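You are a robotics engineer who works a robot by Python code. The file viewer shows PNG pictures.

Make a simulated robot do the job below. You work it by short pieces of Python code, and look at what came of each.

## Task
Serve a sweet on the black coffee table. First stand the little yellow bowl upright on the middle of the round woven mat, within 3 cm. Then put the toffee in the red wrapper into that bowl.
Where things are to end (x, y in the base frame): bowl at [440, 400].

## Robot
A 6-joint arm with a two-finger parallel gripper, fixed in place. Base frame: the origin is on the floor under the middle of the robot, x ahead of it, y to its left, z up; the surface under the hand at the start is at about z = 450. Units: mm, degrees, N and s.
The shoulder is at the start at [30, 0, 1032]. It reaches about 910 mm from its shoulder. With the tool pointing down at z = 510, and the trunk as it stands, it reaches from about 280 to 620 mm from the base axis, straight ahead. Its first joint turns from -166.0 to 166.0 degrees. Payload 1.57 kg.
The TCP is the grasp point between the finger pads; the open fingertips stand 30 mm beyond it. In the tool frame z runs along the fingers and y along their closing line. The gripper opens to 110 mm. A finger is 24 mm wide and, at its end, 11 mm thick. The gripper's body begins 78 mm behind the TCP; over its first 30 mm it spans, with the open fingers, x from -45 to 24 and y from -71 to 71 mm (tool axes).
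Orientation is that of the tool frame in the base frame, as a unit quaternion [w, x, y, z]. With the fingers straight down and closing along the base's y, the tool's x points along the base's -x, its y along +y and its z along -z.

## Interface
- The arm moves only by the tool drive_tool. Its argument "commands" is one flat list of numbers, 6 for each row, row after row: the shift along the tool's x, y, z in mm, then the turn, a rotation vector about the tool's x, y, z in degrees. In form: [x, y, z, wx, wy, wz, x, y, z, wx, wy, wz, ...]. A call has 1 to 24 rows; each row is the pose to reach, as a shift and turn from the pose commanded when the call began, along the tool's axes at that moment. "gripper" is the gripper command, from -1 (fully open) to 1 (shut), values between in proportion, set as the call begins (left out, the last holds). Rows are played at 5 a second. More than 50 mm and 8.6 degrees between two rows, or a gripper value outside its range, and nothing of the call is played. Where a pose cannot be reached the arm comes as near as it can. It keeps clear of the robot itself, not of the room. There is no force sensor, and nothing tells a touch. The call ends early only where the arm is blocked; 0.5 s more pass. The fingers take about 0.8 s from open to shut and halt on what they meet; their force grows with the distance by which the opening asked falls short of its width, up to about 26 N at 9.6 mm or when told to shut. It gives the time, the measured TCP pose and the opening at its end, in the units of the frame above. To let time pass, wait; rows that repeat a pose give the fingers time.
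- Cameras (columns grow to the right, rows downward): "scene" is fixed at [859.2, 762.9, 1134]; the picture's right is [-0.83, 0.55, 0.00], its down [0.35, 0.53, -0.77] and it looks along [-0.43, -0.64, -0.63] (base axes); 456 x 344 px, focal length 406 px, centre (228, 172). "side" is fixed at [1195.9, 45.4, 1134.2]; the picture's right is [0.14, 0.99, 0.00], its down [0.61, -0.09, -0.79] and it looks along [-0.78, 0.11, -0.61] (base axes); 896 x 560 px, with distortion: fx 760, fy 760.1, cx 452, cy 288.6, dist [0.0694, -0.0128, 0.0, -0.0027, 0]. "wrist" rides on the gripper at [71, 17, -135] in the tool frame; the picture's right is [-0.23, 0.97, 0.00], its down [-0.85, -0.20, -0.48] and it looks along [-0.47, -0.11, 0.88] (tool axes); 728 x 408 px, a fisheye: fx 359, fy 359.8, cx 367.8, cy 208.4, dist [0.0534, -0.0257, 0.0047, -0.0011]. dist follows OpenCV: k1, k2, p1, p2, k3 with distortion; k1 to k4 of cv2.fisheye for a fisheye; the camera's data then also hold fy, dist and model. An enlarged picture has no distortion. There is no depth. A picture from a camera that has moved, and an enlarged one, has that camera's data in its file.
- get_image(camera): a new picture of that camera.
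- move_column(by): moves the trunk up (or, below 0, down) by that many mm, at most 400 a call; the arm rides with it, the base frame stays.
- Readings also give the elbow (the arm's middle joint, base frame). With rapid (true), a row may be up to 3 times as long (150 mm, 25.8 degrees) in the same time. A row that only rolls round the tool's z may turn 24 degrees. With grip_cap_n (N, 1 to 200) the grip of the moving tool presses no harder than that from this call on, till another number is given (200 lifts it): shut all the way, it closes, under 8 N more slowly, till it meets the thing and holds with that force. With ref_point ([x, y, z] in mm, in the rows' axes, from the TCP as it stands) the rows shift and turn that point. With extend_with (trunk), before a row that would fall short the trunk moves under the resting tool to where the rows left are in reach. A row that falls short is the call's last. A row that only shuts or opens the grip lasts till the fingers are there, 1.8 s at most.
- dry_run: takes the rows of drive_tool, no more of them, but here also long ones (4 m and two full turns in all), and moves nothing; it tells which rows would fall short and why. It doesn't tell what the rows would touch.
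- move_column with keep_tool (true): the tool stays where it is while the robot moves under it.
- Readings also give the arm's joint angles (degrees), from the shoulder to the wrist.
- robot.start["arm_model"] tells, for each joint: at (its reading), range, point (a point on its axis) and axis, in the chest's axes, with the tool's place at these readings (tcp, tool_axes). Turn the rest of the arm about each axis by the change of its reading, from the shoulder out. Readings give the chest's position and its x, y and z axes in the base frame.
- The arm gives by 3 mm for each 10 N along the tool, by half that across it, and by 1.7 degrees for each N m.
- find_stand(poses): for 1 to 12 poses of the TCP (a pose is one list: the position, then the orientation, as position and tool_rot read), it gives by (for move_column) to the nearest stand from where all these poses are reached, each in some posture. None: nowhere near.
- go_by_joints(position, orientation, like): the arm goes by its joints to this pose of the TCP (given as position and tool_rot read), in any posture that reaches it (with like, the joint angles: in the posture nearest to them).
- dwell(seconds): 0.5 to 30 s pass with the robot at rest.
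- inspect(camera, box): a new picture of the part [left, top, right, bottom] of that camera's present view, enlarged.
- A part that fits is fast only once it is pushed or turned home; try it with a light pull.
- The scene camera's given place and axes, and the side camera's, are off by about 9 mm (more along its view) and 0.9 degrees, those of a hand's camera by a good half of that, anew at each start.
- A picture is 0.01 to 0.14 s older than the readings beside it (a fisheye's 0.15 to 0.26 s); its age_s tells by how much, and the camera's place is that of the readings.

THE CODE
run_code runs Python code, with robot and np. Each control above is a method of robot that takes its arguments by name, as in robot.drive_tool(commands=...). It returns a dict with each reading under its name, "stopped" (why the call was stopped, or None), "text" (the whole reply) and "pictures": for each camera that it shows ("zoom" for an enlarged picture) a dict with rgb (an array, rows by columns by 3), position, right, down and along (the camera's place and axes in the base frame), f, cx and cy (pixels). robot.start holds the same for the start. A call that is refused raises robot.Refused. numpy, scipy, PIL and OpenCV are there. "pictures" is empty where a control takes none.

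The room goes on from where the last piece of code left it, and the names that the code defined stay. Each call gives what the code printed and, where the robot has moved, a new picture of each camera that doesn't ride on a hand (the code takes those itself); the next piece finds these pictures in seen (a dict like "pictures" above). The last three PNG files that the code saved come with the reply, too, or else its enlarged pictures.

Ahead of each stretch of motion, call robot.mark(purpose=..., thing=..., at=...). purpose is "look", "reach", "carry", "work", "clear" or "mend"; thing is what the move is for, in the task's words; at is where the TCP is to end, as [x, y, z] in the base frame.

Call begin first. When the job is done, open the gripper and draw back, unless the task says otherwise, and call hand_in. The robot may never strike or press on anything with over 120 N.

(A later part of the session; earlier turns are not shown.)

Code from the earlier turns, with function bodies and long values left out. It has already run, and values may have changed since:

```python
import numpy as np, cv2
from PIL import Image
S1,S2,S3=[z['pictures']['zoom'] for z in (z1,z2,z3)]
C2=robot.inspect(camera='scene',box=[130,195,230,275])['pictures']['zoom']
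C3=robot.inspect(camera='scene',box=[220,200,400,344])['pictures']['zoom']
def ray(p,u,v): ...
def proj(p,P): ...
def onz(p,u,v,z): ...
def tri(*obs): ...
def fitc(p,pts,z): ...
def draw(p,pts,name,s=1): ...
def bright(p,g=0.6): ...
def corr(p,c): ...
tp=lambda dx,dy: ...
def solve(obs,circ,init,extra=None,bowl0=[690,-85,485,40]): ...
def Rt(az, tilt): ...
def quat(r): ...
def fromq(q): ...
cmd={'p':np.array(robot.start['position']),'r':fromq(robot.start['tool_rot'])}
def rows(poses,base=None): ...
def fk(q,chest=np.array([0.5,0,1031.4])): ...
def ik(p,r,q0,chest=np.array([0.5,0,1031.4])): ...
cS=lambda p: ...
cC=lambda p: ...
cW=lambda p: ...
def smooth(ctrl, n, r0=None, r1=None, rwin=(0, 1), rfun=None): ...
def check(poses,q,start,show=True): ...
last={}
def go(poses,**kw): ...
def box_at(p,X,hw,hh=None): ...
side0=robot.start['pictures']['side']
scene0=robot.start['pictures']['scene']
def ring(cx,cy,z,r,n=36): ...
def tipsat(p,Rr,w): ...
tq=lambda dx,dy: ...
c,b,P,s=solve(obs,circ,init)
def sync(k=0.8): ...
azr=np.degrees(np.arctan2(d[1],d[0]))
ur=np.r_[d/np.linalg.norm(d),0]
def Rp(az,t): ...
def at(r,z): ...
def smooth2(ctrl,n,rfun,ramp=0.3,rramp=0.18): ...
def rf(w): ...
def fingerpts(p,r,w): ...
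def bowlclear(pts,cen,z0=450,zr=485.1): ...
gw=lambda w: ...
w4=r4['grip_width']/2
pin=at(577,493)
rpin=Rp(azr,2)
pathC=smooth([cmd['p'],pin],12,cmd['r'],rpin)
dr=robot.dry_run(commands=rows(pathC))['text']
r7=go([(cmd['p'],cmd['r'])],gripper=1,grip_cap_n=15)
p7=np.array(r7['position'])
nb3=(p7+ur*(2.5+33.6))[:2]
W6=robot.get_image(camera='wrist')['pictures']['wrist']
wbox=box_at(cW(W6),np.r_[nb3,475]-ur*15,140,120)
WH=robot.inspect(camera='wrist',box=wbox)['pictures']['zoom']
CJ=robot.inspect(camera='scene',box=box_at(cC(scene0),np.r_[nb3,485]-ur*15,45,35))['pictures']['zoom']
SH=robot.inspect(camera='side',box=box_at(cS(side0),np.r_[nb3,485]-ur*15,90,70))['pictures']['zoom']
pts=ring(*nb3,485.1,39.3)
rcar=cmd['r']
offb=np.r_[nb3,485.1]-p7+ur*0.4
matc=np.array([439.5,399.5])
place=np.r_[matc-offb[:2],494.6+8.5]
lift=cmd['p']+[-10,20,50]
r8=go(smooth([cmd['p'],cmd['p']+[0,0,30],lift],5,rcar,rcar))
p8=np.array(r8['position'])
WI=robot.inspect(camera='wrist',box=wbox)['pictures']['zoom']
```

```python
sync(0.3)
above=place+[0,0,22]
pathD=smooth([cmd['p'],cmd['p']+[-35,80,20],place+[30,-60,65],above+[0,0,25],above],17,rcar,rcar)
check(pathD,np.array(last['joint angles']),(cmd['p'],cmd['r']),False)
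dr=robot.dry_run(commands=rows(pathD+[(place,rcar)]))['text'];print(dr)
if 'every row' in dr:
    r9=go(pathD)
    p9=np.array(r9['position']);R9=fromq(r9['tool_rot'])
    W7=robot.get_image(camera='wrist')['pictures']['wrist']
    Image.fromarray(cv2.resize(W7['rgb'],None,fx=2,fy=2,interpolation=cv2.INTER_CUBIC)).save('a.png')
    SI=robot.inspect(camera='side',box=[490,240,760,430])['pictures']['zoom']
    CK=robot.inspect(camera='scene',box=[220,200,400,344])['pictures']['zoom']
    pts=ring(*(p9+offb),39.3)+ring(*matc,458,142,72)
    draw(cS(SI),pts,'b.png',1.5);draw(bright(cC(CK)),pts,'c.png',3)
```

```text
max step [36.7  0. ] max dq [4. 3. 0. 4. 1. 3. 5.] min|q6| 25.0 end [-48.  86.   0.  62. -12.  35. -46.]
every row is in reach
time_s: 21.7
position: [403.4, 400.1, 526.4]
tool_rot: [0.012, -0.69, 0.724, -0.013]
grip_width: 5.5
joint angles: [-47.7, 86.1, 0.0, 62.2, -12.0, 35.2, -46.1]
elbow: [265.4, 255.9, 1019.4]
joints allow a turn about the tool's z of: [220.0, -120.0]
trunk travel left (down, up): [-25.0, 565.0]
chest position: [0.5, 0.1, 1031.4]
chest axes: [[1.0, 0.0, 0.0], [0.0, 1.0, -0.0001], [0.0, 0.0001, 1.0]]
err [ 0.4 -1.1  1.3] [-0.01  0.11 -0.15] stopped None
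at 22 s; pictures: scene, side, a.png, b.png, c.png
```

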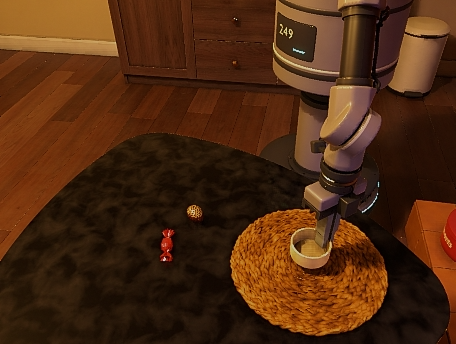

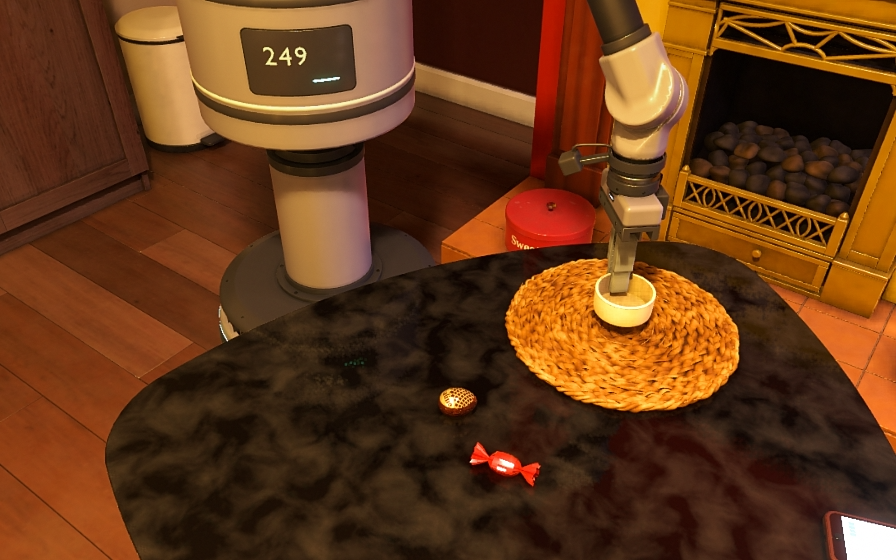

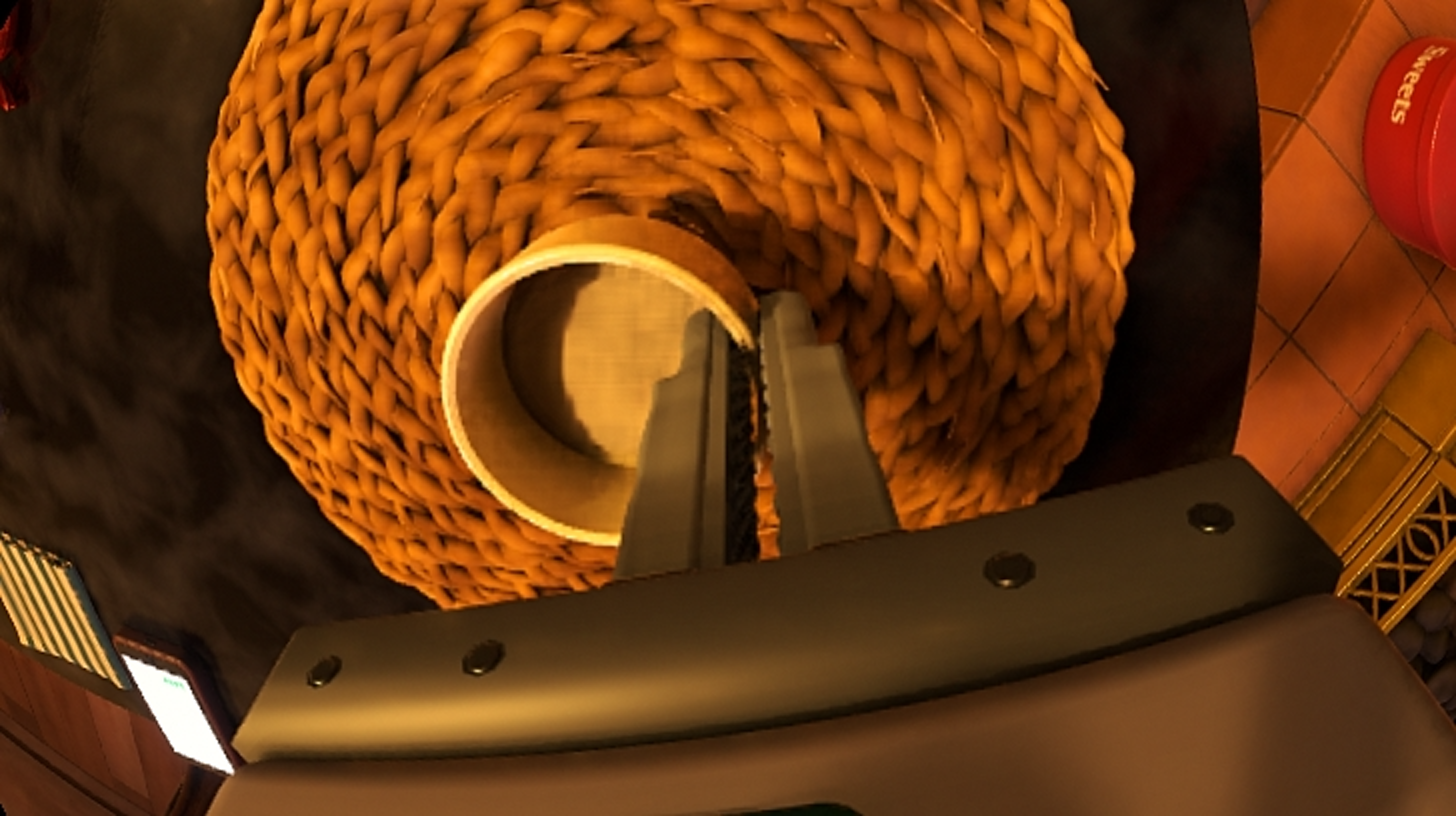

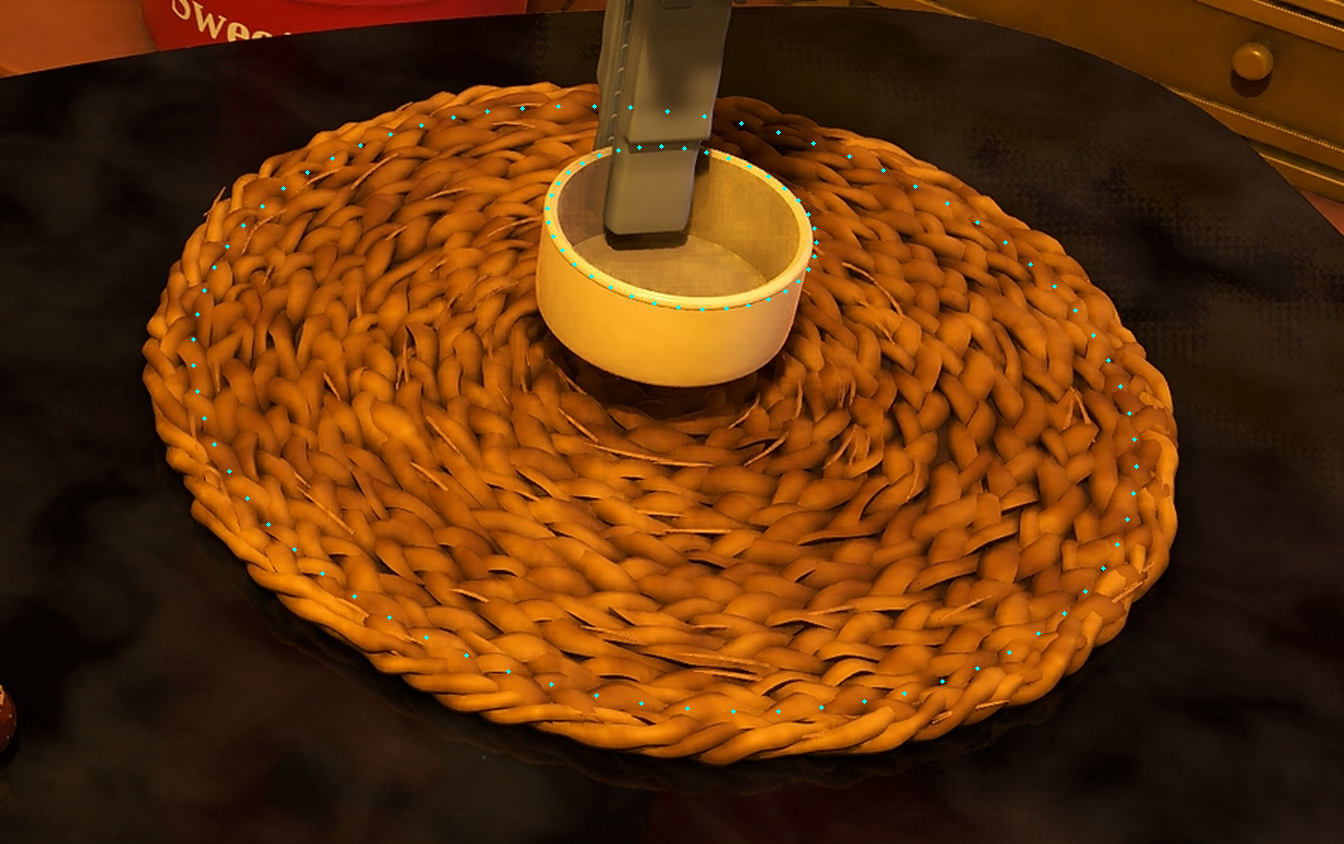

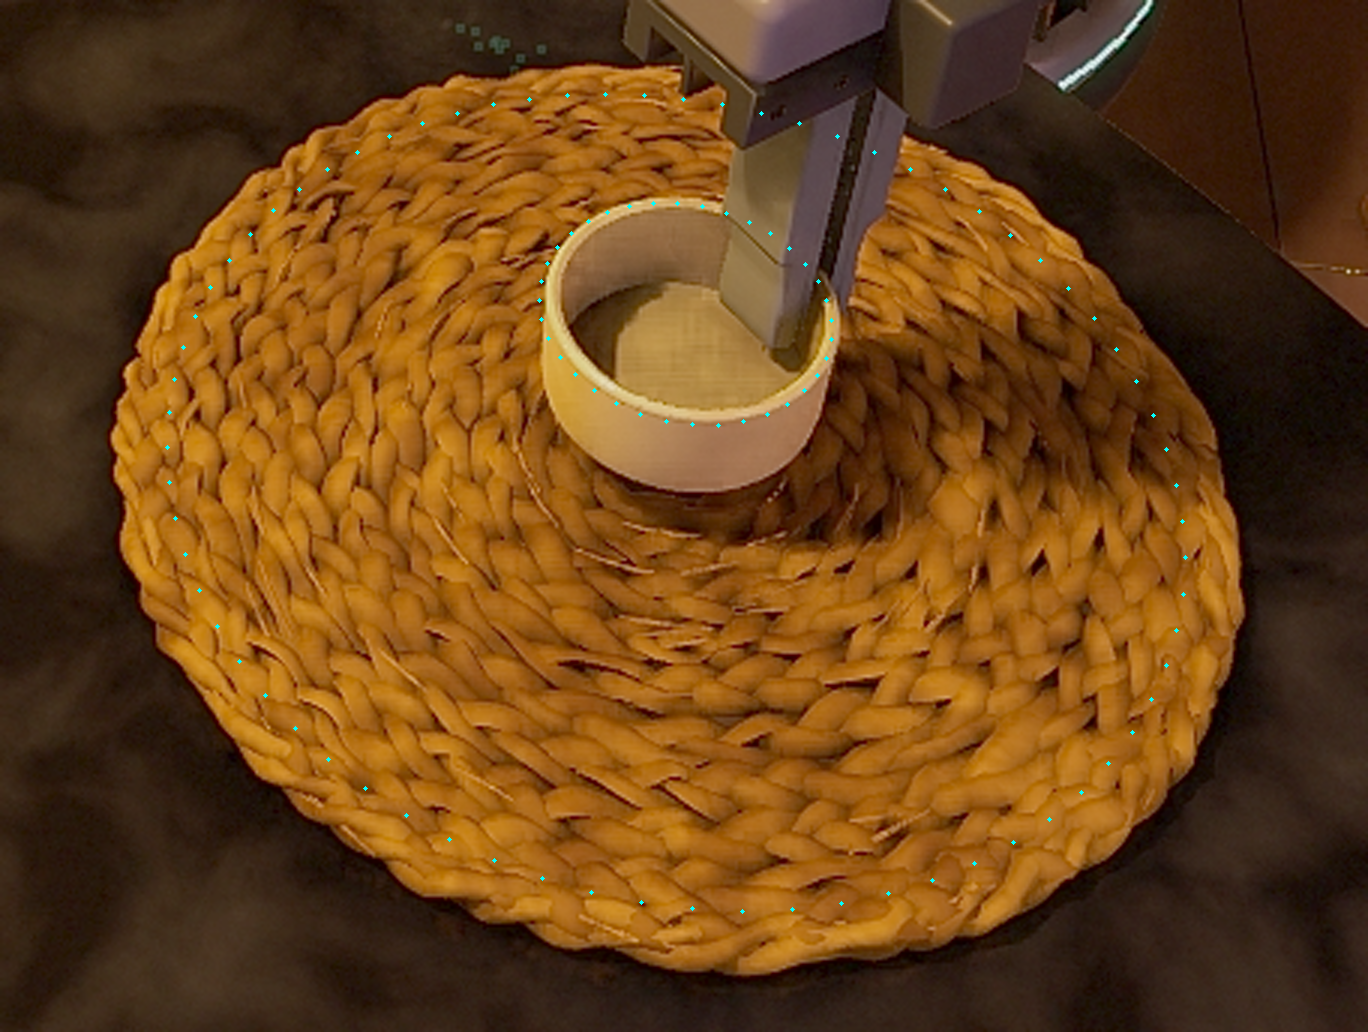

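```python
def ortho(p,cx,cy,z,half,res=1.0):
    g=np.arange(-half,half+.01,res);X,Y=np.meshgrid(cx+g,cy+g)
    uv=proj(p,np.stack([X.ravel(),Y.ravel(),np.full(X.size,z)],1)).reshape(*X.shape,2).astype(np.float32)
    return cv2.remap(p['rgb'],uv[...,0],uv[...,1],cv2.INTER_LINEAR)
def hp(im):
    g=np.log(im.astype(np.float32).sum(2)+15);return cv2.GaussianBlur(g,(0,0),1.0)-cv2.GaussianBlur(g,(0,0),6)
def ncc(a,b_): a=a-a.mean();b_=b_-b_.mean();return float((a*b_).sum()/np.sqrt((a*a).sum()*(b_*b_).sum()))
def bestz(pa,pb,cx,cy,half,zs):
    v=[ncc(hp(ortho(pa,cx,cy,z,half)),hp(ortho(pb,cx,cy,z,half))) for z in zs];i=int(np.argmax(v));return zs[i],round(v[i],2)
zs=np.arange(444,470,0.5)
for cx,cy in [(440,400),(520,400),(440,320),(440,480),(370,400)]: print('mat',cx,cy,bestz(cS(S3),cC(C3),cx,cy,35,zs))
for cx,cy in [(520,380),(440,320),(360,350)]: print('mat wrist',cx,cy,bestz(cW(W7),cS(S3),cx,cy,25,zs),bestz(cW(W7),cC(C3),cx,cy,25,zs))
for cx,cy in [(600,215),(600,130),(680,140)]: print('table',cx,cy,bestz(cS(S2),cC(C2),cx,cy,20,zs))
rimSI=[(u/1.5,v/1.5) for u,v in [(543,215),(555,180),(590,154),(735,156),(785,185),(813,235),(800,278),(755,304),(700,309),(630,298),(570,262)]]
rimCK=[(u/3,v/3) for u,v in [(545,295),(560,245),(605,210),(665,198),(715,203),(838,325),(825,372),(785,408),(715,423),(640,410),(570,365)]]
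for z in (514,516,518,520): print(z,fitc(cS(SI),rimSI,z),fitc(cC(CK),rimCK,z))
print(p9+offb)
```

```text
mat 440 400 (np.float64(459.5), 0.76)
mat 520 400 (np.float64(460.0), 0.77)
mat 440 320 (np.float64(459.5), 0.69)
mat 440 480 (np.float64(459.0), 0.79)
mat 370 400 (np.float64(459.0), 0.87)
mat wrist 520 380 (np.float64(461.5), 0.5) (np.float64(462.0), 0.4)
mat wrist 440 320 (np.float64(461.5), 0.36) (np.float64(459.5), 0.33)
mat wrist 360 350 (np.float64(463.5), 0.4) (np.float64(453.5), 0.06)
table 600 215 (np.float64(449.5), 0.95)
table 600 130 (np.float64(449.5), 0.94)
table 680 140 (np.float64(451.5), 0.23)
514 (array([435.5, 399.7,  40.4]), np.float64(1.1)) (array([435.8, 396.8,  40.1]), np.float64(0.7))
516 (array([437.9, 398.6,  40.2]), np.float64(1.1)) (array([437.2, 397.9,  40. ]), np.float64(0.7))
518 (array([440.4, 397.4,  40.1]), np.float64(1.1)) (array([438.6, 399.1,  39.8]), np.float64(0.7))
520 (array([442.8, 396.3,  40. ]), np.float64(1.1)) (array([439.9, 400.2,  39.7]), np.float64(0.7))
[439.8612911  398.41944912 516.9       ]
at 22 s; pictures: none, as the robot has not moved
```

```python
sync(0.5)
place=np.array([403.3,401.0,503.8])
r10=go(smooth([cmd['p'],place],5,cmd['r'],rcar))
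p10=np.array(r10['position'])
WJ=robot.inspect(camera='wrist',box=wbox)['pictures']['zoom']
SJ=robot.inspect(camera='side',box=[560,260,690,360])['pictures']['zoom']
draw(bright(cW(WJ)),ring(*(p10+offb),39.3),'a.png',1.5);draw(cS(SJ),ring(*(p10+offb),39.3),'b.png',1)
```

```text
time_s: 22.9
position: [405.2, 402.7, 505.4]
tool_rot: [0.014, -0.69, 0.723, -0.014]
grip_width: 5.5
joint angles: [-47.8, 89.8, 0.0, 58.0, -12.6, 35.7, -45.8]
elbow: [261.3, 253.2, 996.1]
joints allow a turn about the tool's z of: [220.0, -120.0]
trunk travel left (down, up): [-25.0, 565.0]
chest position: [0.0, -0.5, 1031.5]
chest axes: [[1.0, 0.0, 0.0005], [0.0, 1.0, 0.0005], [-0.0005, -0.0005, 1.0]]
err [1.9 1.7 1.6] [ 0.07 -0.14 -0.07] stopped None
at 23 s; pictures: scene, side, a.png, b.png
```

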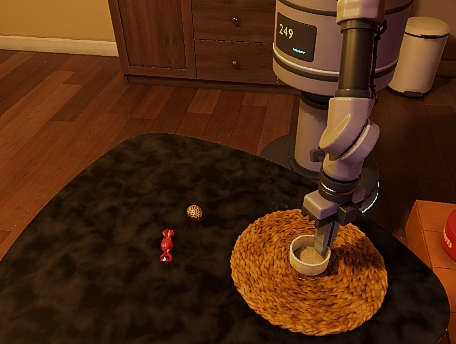

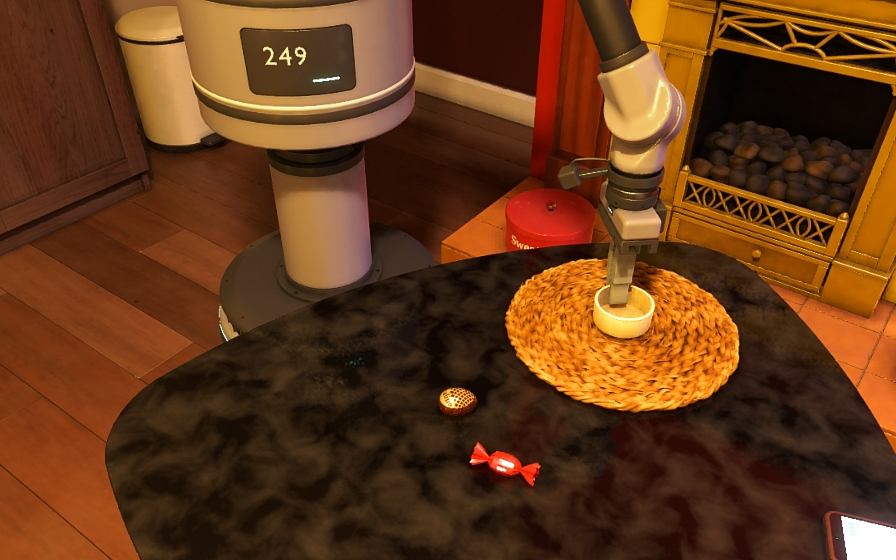

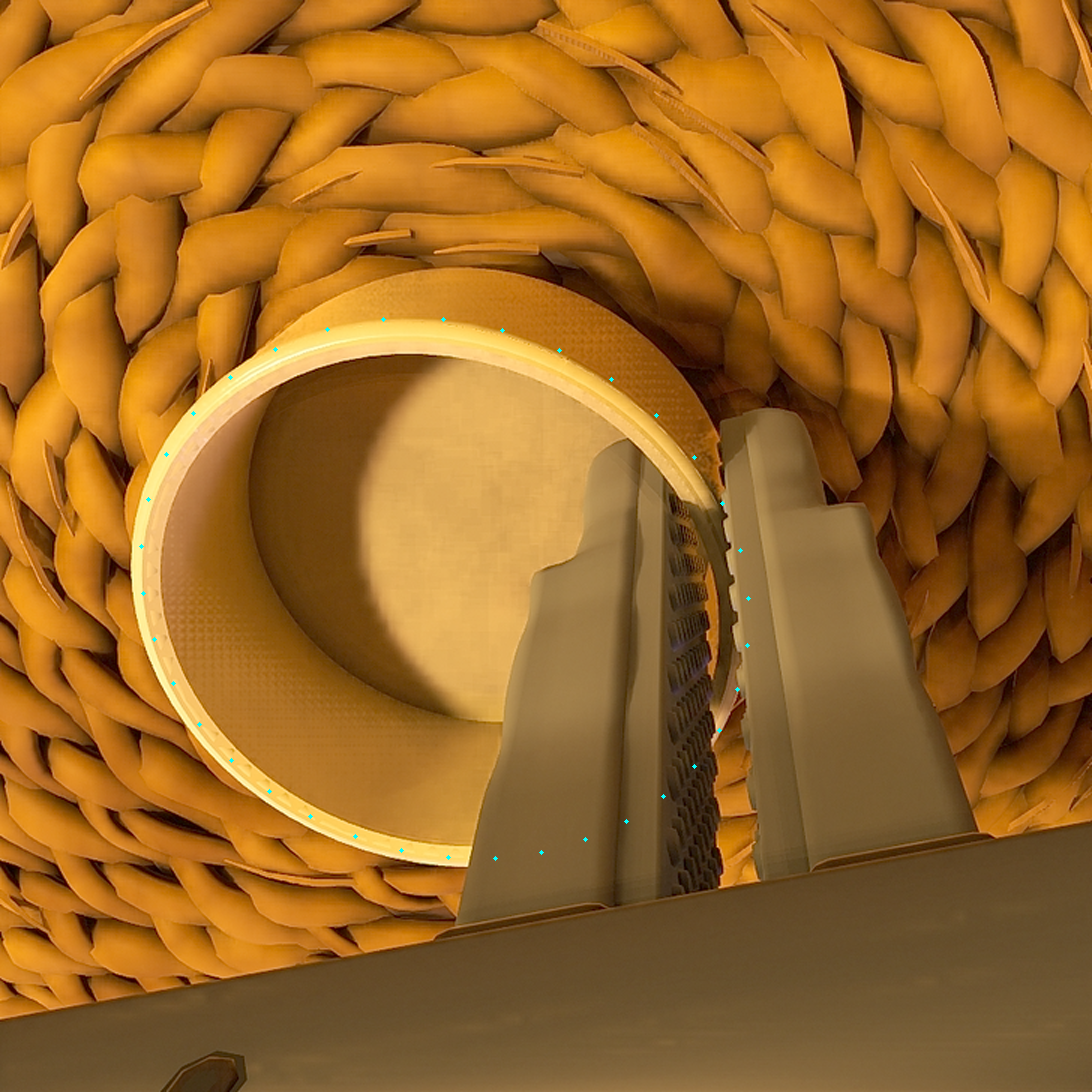

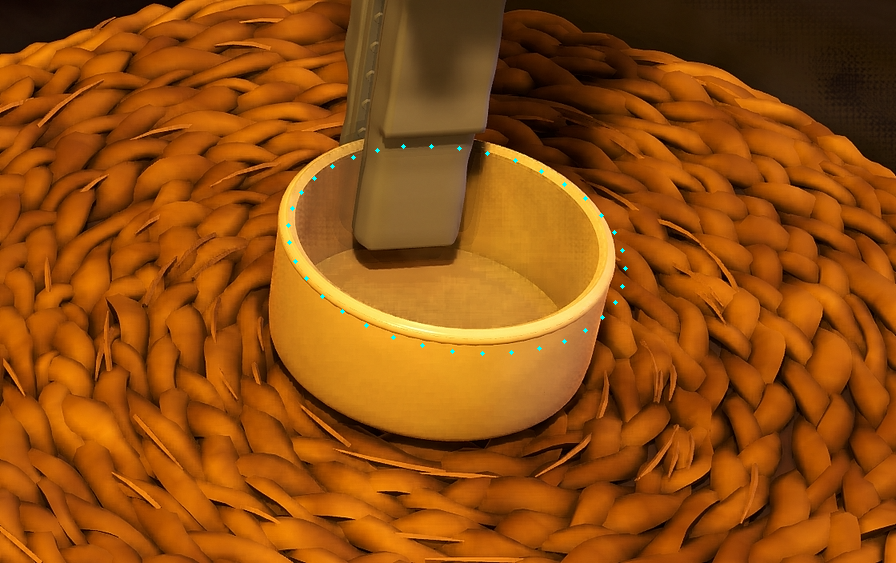

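```python
Cc=np.array([654.3,194.0,459.9]);AT=58.3;TT=26
rt=Rt(AT,TT);inhand=np.array([4,0,24.3])
gt=Cc-rt.apply(inhand)
print('grasp',gt.round(1),'lowest',fingerpts(gt,rt,25)[:,2].min().round(1))
ut=np.array([np.cos(np.radians(AT)),np.sin(np.radians(AT)),0])
pret=gt+np.array([0,0,48])-ut*12
q10=np.array(last['joint angles'])
pathE=smooth([cmd['p'],cmd['p']+[0,0,50],cmd['p']+[15,-15,85],pret+[-35,25,45],pret],14,cmd['r'],rt,(0.17,0.97))
qe=check(pathE,q10,(cmd['p'],cmd['r']))
pathF=smooth([pret,gt],5,rt,rt);check(pathF,qe,(pret,rt))
bc=(p10+offb)[:2]-[1.5,1.5]
print([bowlclear(fingerpts(p,r,46),bc,460,495.1) for p,r in [(cmd['p'],cmd['r'])]+pathE[:7]])
print(robot.dry_run(commands=rows(pathE+pathF))['text'])
```

```text
grasp [650.6 188.  483.5] lowest 451.3
[403. 401. 508.] [-48.  89.   0.  59. -12.  35. -46.] 0.0
[404. 400. 524.] [-48.  86.   0.  62. -12.  35. -46.] 0.0
[410. 395. 551.] [-47.  82.   0.  67. -12.  35. -47.] 0.0
[430. 375. 570.] [-44.  78.   0.  71. -10.  32. -49.] 0.0
[456. 350. 576.] [-39.  76.   0.  74.  -4.  28. -53.] 0.0
[482. 325. 578.] [-34.  76.   0.  76.   3.  24. -59.] 0.0
[509. 300. 579.] [-30.  76.   0.  76.  12.  22. -68.] 0.0
[535. 274. 577.] [-25.  77.   0.  75.  21.  22. -77.] 0.0
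[562. 250. 573.] [-21.  79.   0.  72.  30.  22. -86.] 0.0
[588. 225. 566.] [-16.  81.   0.  68.  36.  24. -93.] 0.0
[613. 203. 556.] [-13.  85.   0.  62.  39.  27. -97.] 0.0
[632. 187. 544.] [-10.  89.   0.  56.  40.  29. -99.] 0.0
[642. 180. 534.] [ -9.  92.   0.  51.  38.  32. -97.] 0.0
[644. 178. 531.] [ -9.  93.   0.  49.  37.  32. -97.] 0.0
max step [36.6  4.6] max dq [ 5.  4.  0.  6.  9.  5. 10.] min|q6| 22.0 end [ -9.  93.   0.  49.  37.  32. -97.]
[645. 179. 526.] [ -9.  94.   0.  47.  36.  33. -96.] 0.0
[647. 182. 514.] [ -9.  97.   0.  43.  34.  34. -94.] 0.0
[648. 184. 501.] [ -9. 101.   0.  37.  31.  36. -91.] 0.0
[650. 187. 489.] [-10. 106.   0.  29.  27.  38. -88.] 0.0
[651. 188. 483.] [-10. 108.   0.  25.  25.  40. -86.] 0.0
max step [13.2  0. ] max dq [0. 5. 0. 8. 4. 3. 3.] min|q6| 33.0 end [-10. 108.   0.  25.  25.  40. -86.]
[(np.float64(17.1), np.float64(12.6)), (np.float64(17.2), np.float64(17.0)), (np.float64(17.7), np.float64(33.2)), (np.float64(27.8), np.float64(59.3)), (np.float64(43.6), np.float64(77.9)), (np.float64(50.0), np.float64(83.7)), (np.float64(55.6), np.float64(85.4)), (np.float64(71.5), np.float64(85.2))]
every row is in reach
at 23 s; pictures: scene, side
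```

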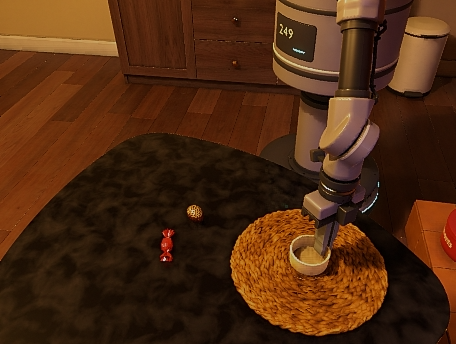

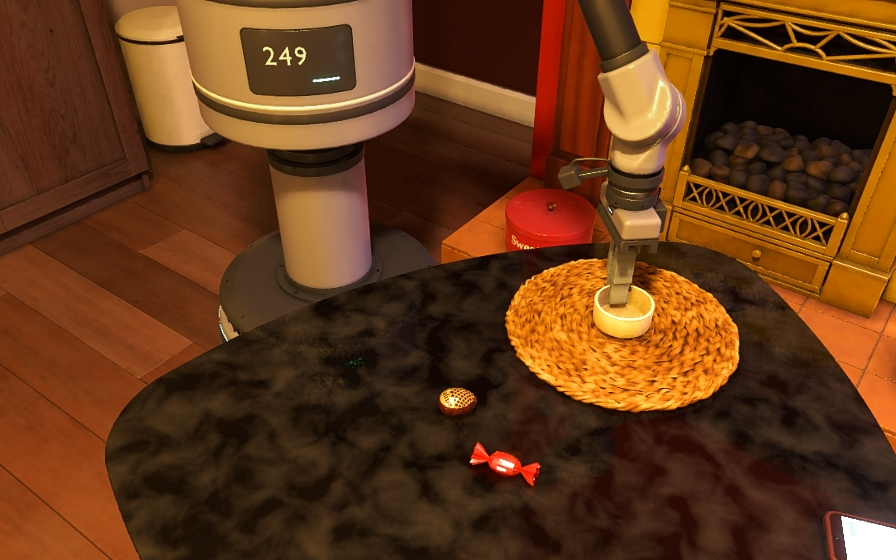

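```python
robot.mark(purpose='clear',thing='little yellow bowl',at=[float(v) for v in cmd['p'].round()])
r11=go([(cmd['p'],cmd['r'])],gripper=gw(46))
if r11['grip_width']>40:
    robot.mark(purpose='reach',thing='toffee in the red wrapper',at=[float(v) for v in gt.round()])
    r12=go(pathE)
    p12=np.array(r12['position']);R12=fromq(r12['tool_rot']);w12=r12['grip_width']/2
    W8=robot.get_image(camera='wrist')['pictures']['wrist']
    WK=robot.inspect(camera='wrist',box=box_at(cW(W8),Cc+[0,0,15],100,90))['pictures']['zoom']
    SK=robot.inspect(camera='side',box=box_at(cS(side0),Cc+[0,0,25],80,60))['pictures']['zoom']
    CL=robot.inspect(camera='scene',box=box_at(cC(scene0),Cc+[0,0,25],42,32))['pictures']['zoom']
    pts=[P['n1'],P['n2'],Cc]+tipsat(p12,R12,w12)
    draw(bright(cW(WK)),pts,'a.png',1.5);draw(bright(cS(SK)),pts,'b.png',1.5);draw(bright(cC(CL)),pts,'c.png',3)
```

```text
time_s: 23.8
position: [404.3, 401.5, 502.3]
tool_rot: [0.014, -0.69, 0.723, -0.014]
grip_width: 45.6
joint angles: [-47.8, 90.2, 0.0, 57.6, -12.6, 35.6, -45.7]
elbow: [263.5, 253.1, 993.4]
joints allow a turn about the tool's z of: [220.0, -120.0]
trunk travel left (down, up): [-25.0, 565.0]
chest position: [0.5, 0.0, 1031.3]
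chest axes: [[1.0, 0.0, -0.0001], [0.0, 1.0, 0.0], [0.0001, 0.0, 1.0]]
err [ 1.   0.5 -1.5] [ 0.07 -0.14 -0.07] stopped None
time_s: 27.1
position: [642.4, 177.5, 529.4]
tool_rot: [0.196, -0.477, 0.85, 0.11]
grip_width: 45.6
joint angles: [-8.9, 93.5, 0.0, 48.4, 36.9, 32.6, -96.7]
elbow: [369.4, 51.6, 974.4]
joints allow a turn about the tool's z of: [270.0, -70.0]
trunk travel left (down, up): [-25.0, 565.0]
chest position: [0.5, -0.1, 1031.4]
chest axes: [[1.0, 0.0, 0.0001], [0.0, 1.0, 0.0], [-0.0001, 0.0, 1.0]]
err [-1.9 -0.3 -2.1] [-0.03  0.02  0.3 ] stopped None
at 27 s; pictures: scene, side, a.png, b.png, c.png
```

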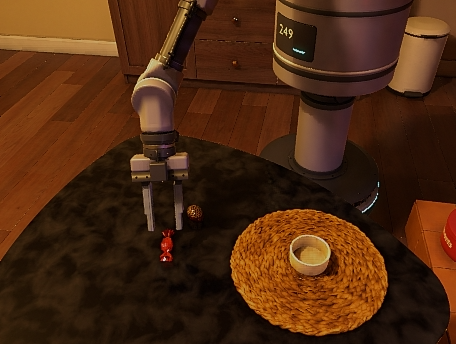

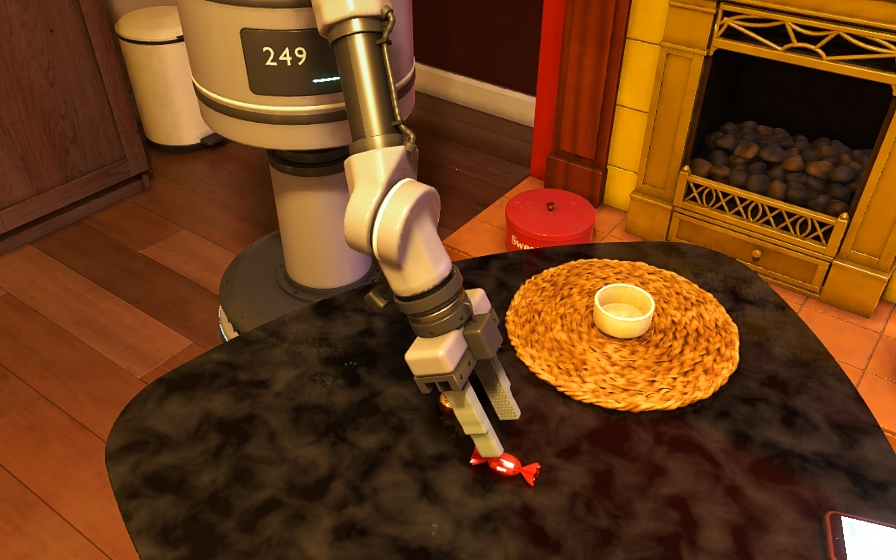

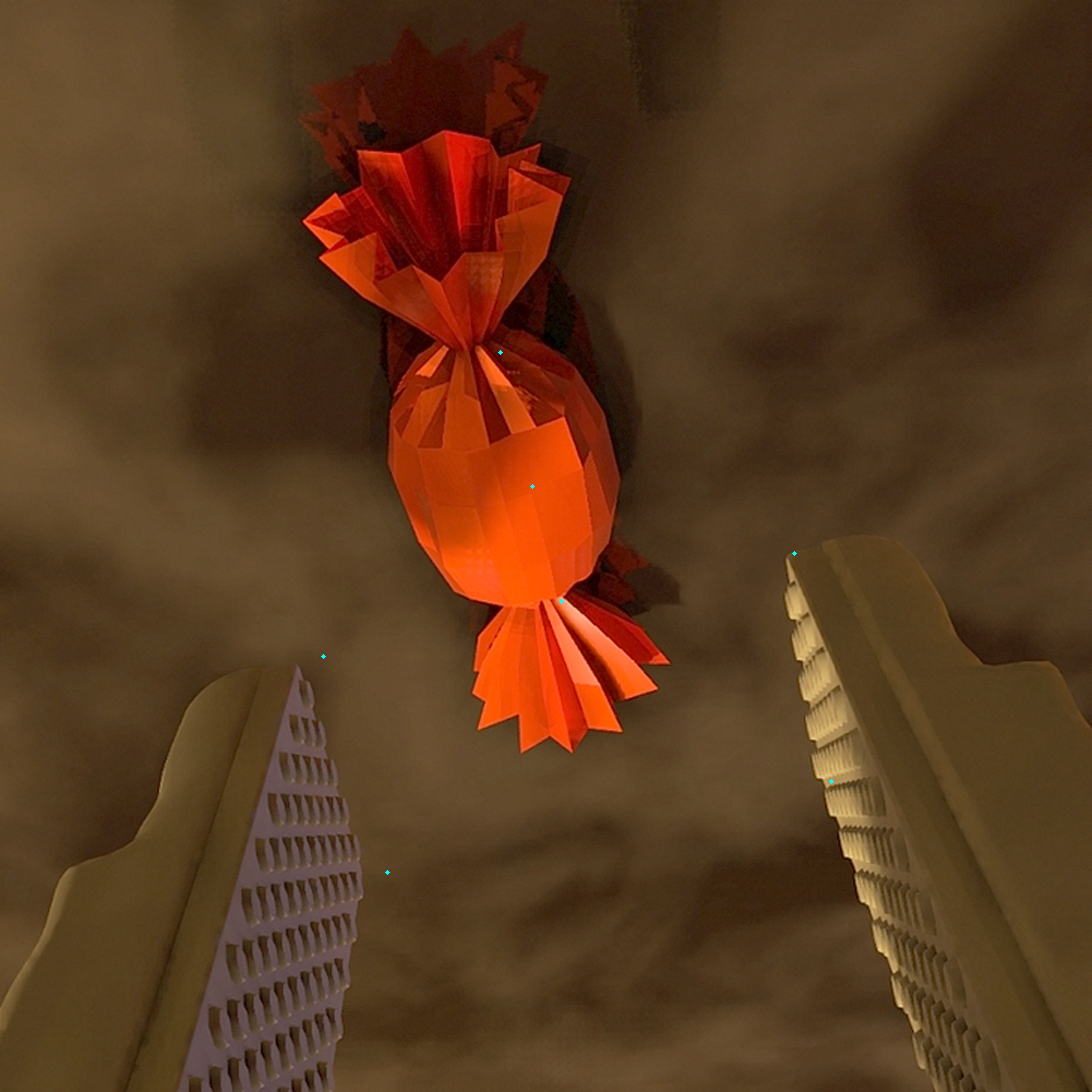

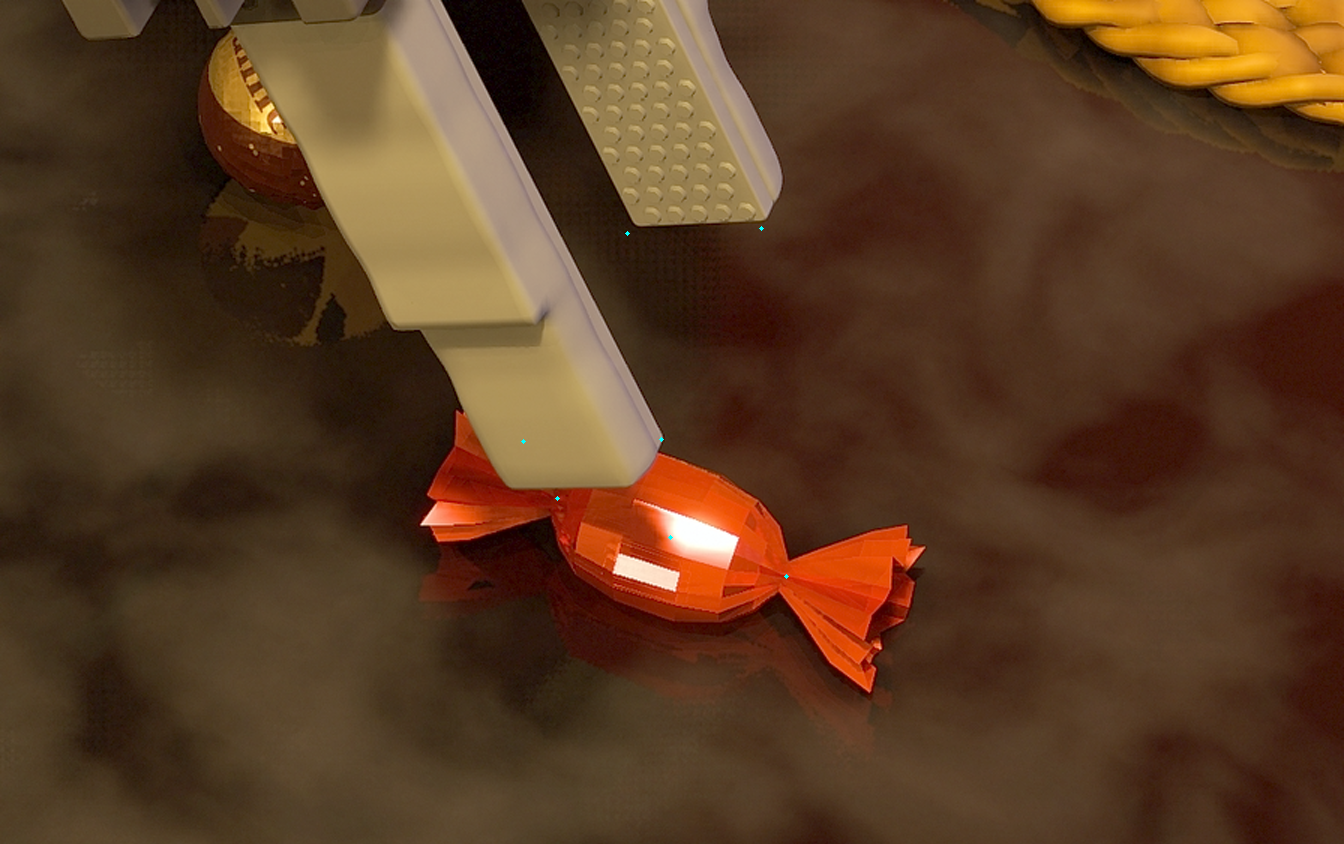

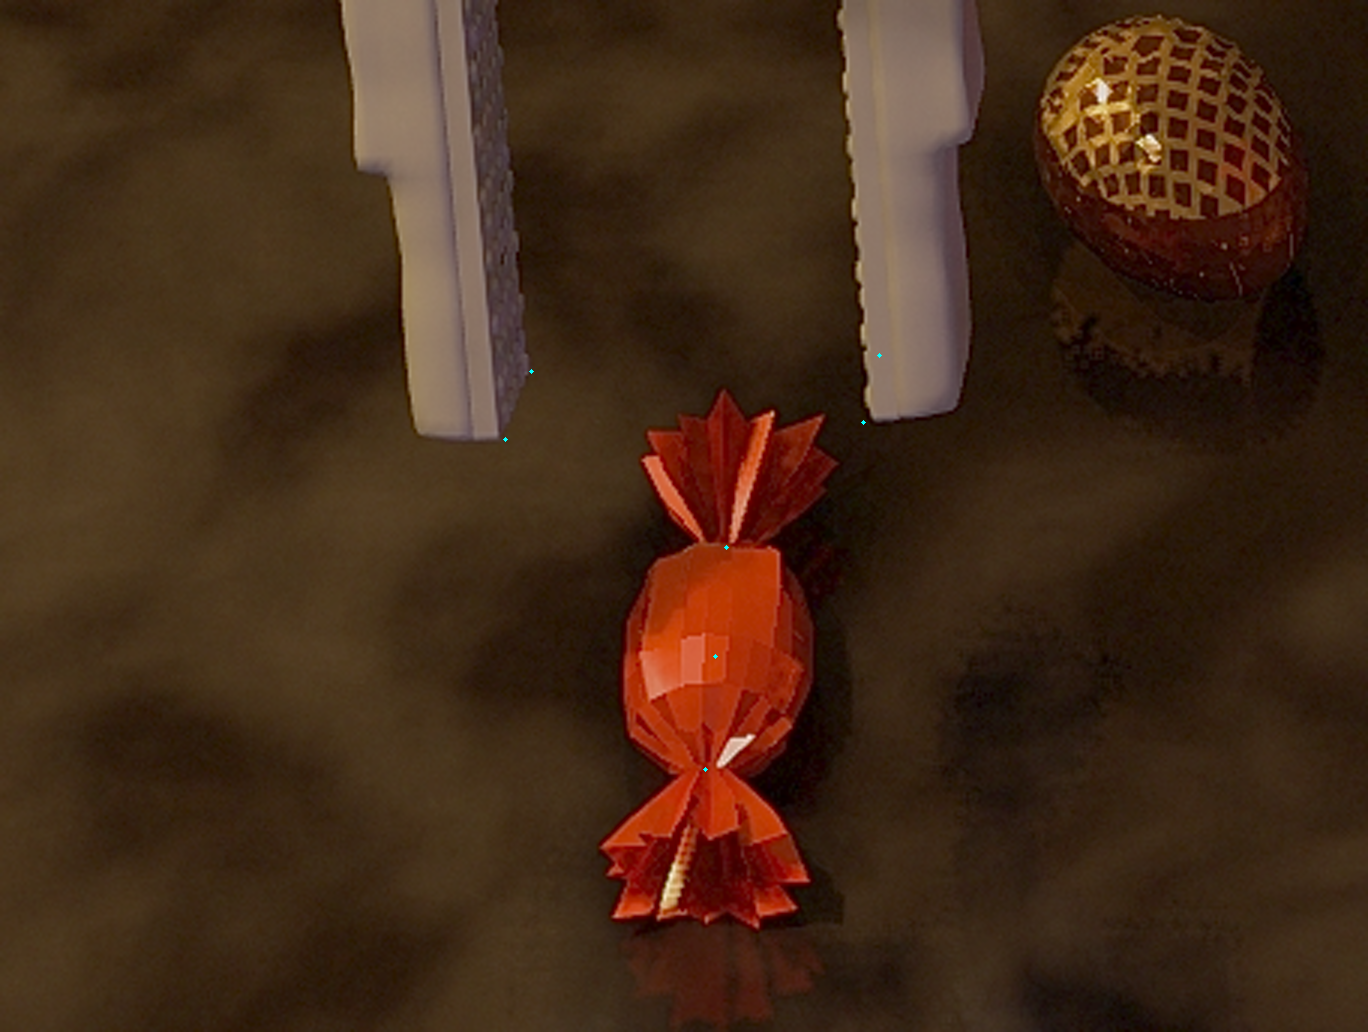

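```python
sync(0.55)
gt2=gt+rt.apply([0,-0.7,0])
r13=go(smooth([cmd['p'],gt2],6,cmd['r'],rt))
p13=np.array(r13['position']);R13=fromq(r13['tool_rot'])
W9=robot.get_image(camera='wrist')['pictures']['wrist']
tbox=box_at(cW(W9),Cc+[0,0,5],110,100)
WL=robot.inspect(camera='wrist',box=tbox)['pictures']['zoom']
SL=robot.inspect(camera='side',box=box_at(cS(side0),Cc+[0,0,10],75,47))['pictures']['zoom']
CM=robot.inspect(camera='scene',box=box_at(cC(scene0),Cc+[0,0,10],38,29))['pictures']['zoom']
pts=[P['n1'],P['n2'],Cc]+tipsat(p13,R13,w12)
draw(bright(cW(WL)),pts,'a.png',1.5);draw(bright(cS(SL)),pts,'b.png',1.5);draw(bright(cC(CM)),pts,'c.png',3)
```

```text
time_s: 28.6
position: [652.1, 188.8, 482.7]
tool_rot: [0.195, -0.474, 0.851, 0.11]
grip_width: 45.6
joint angles: [-9.8, 110.0, 0.0, 20.5, 22.4, 42.3, -84.3]
elbow: [337.9, 54.1, 881.7]
joints allow a turn about the tool's z of: [250.0, -90.0]
trunk travel left (down, up): [-25.0, 565.0]
chest position: [0.5, 0.0, 1031.4]
chest axes: [[1.0, 0.0, 0.0], [0.0, 1.0, 0.0], [0.0, 0.0, 1.0]]
err [ 0.9  1.2 -0.8] [-0.02  0.17 -0.03] stopped None
at 29 s; pictures: scene, side, a.png, b.png, c.png
```

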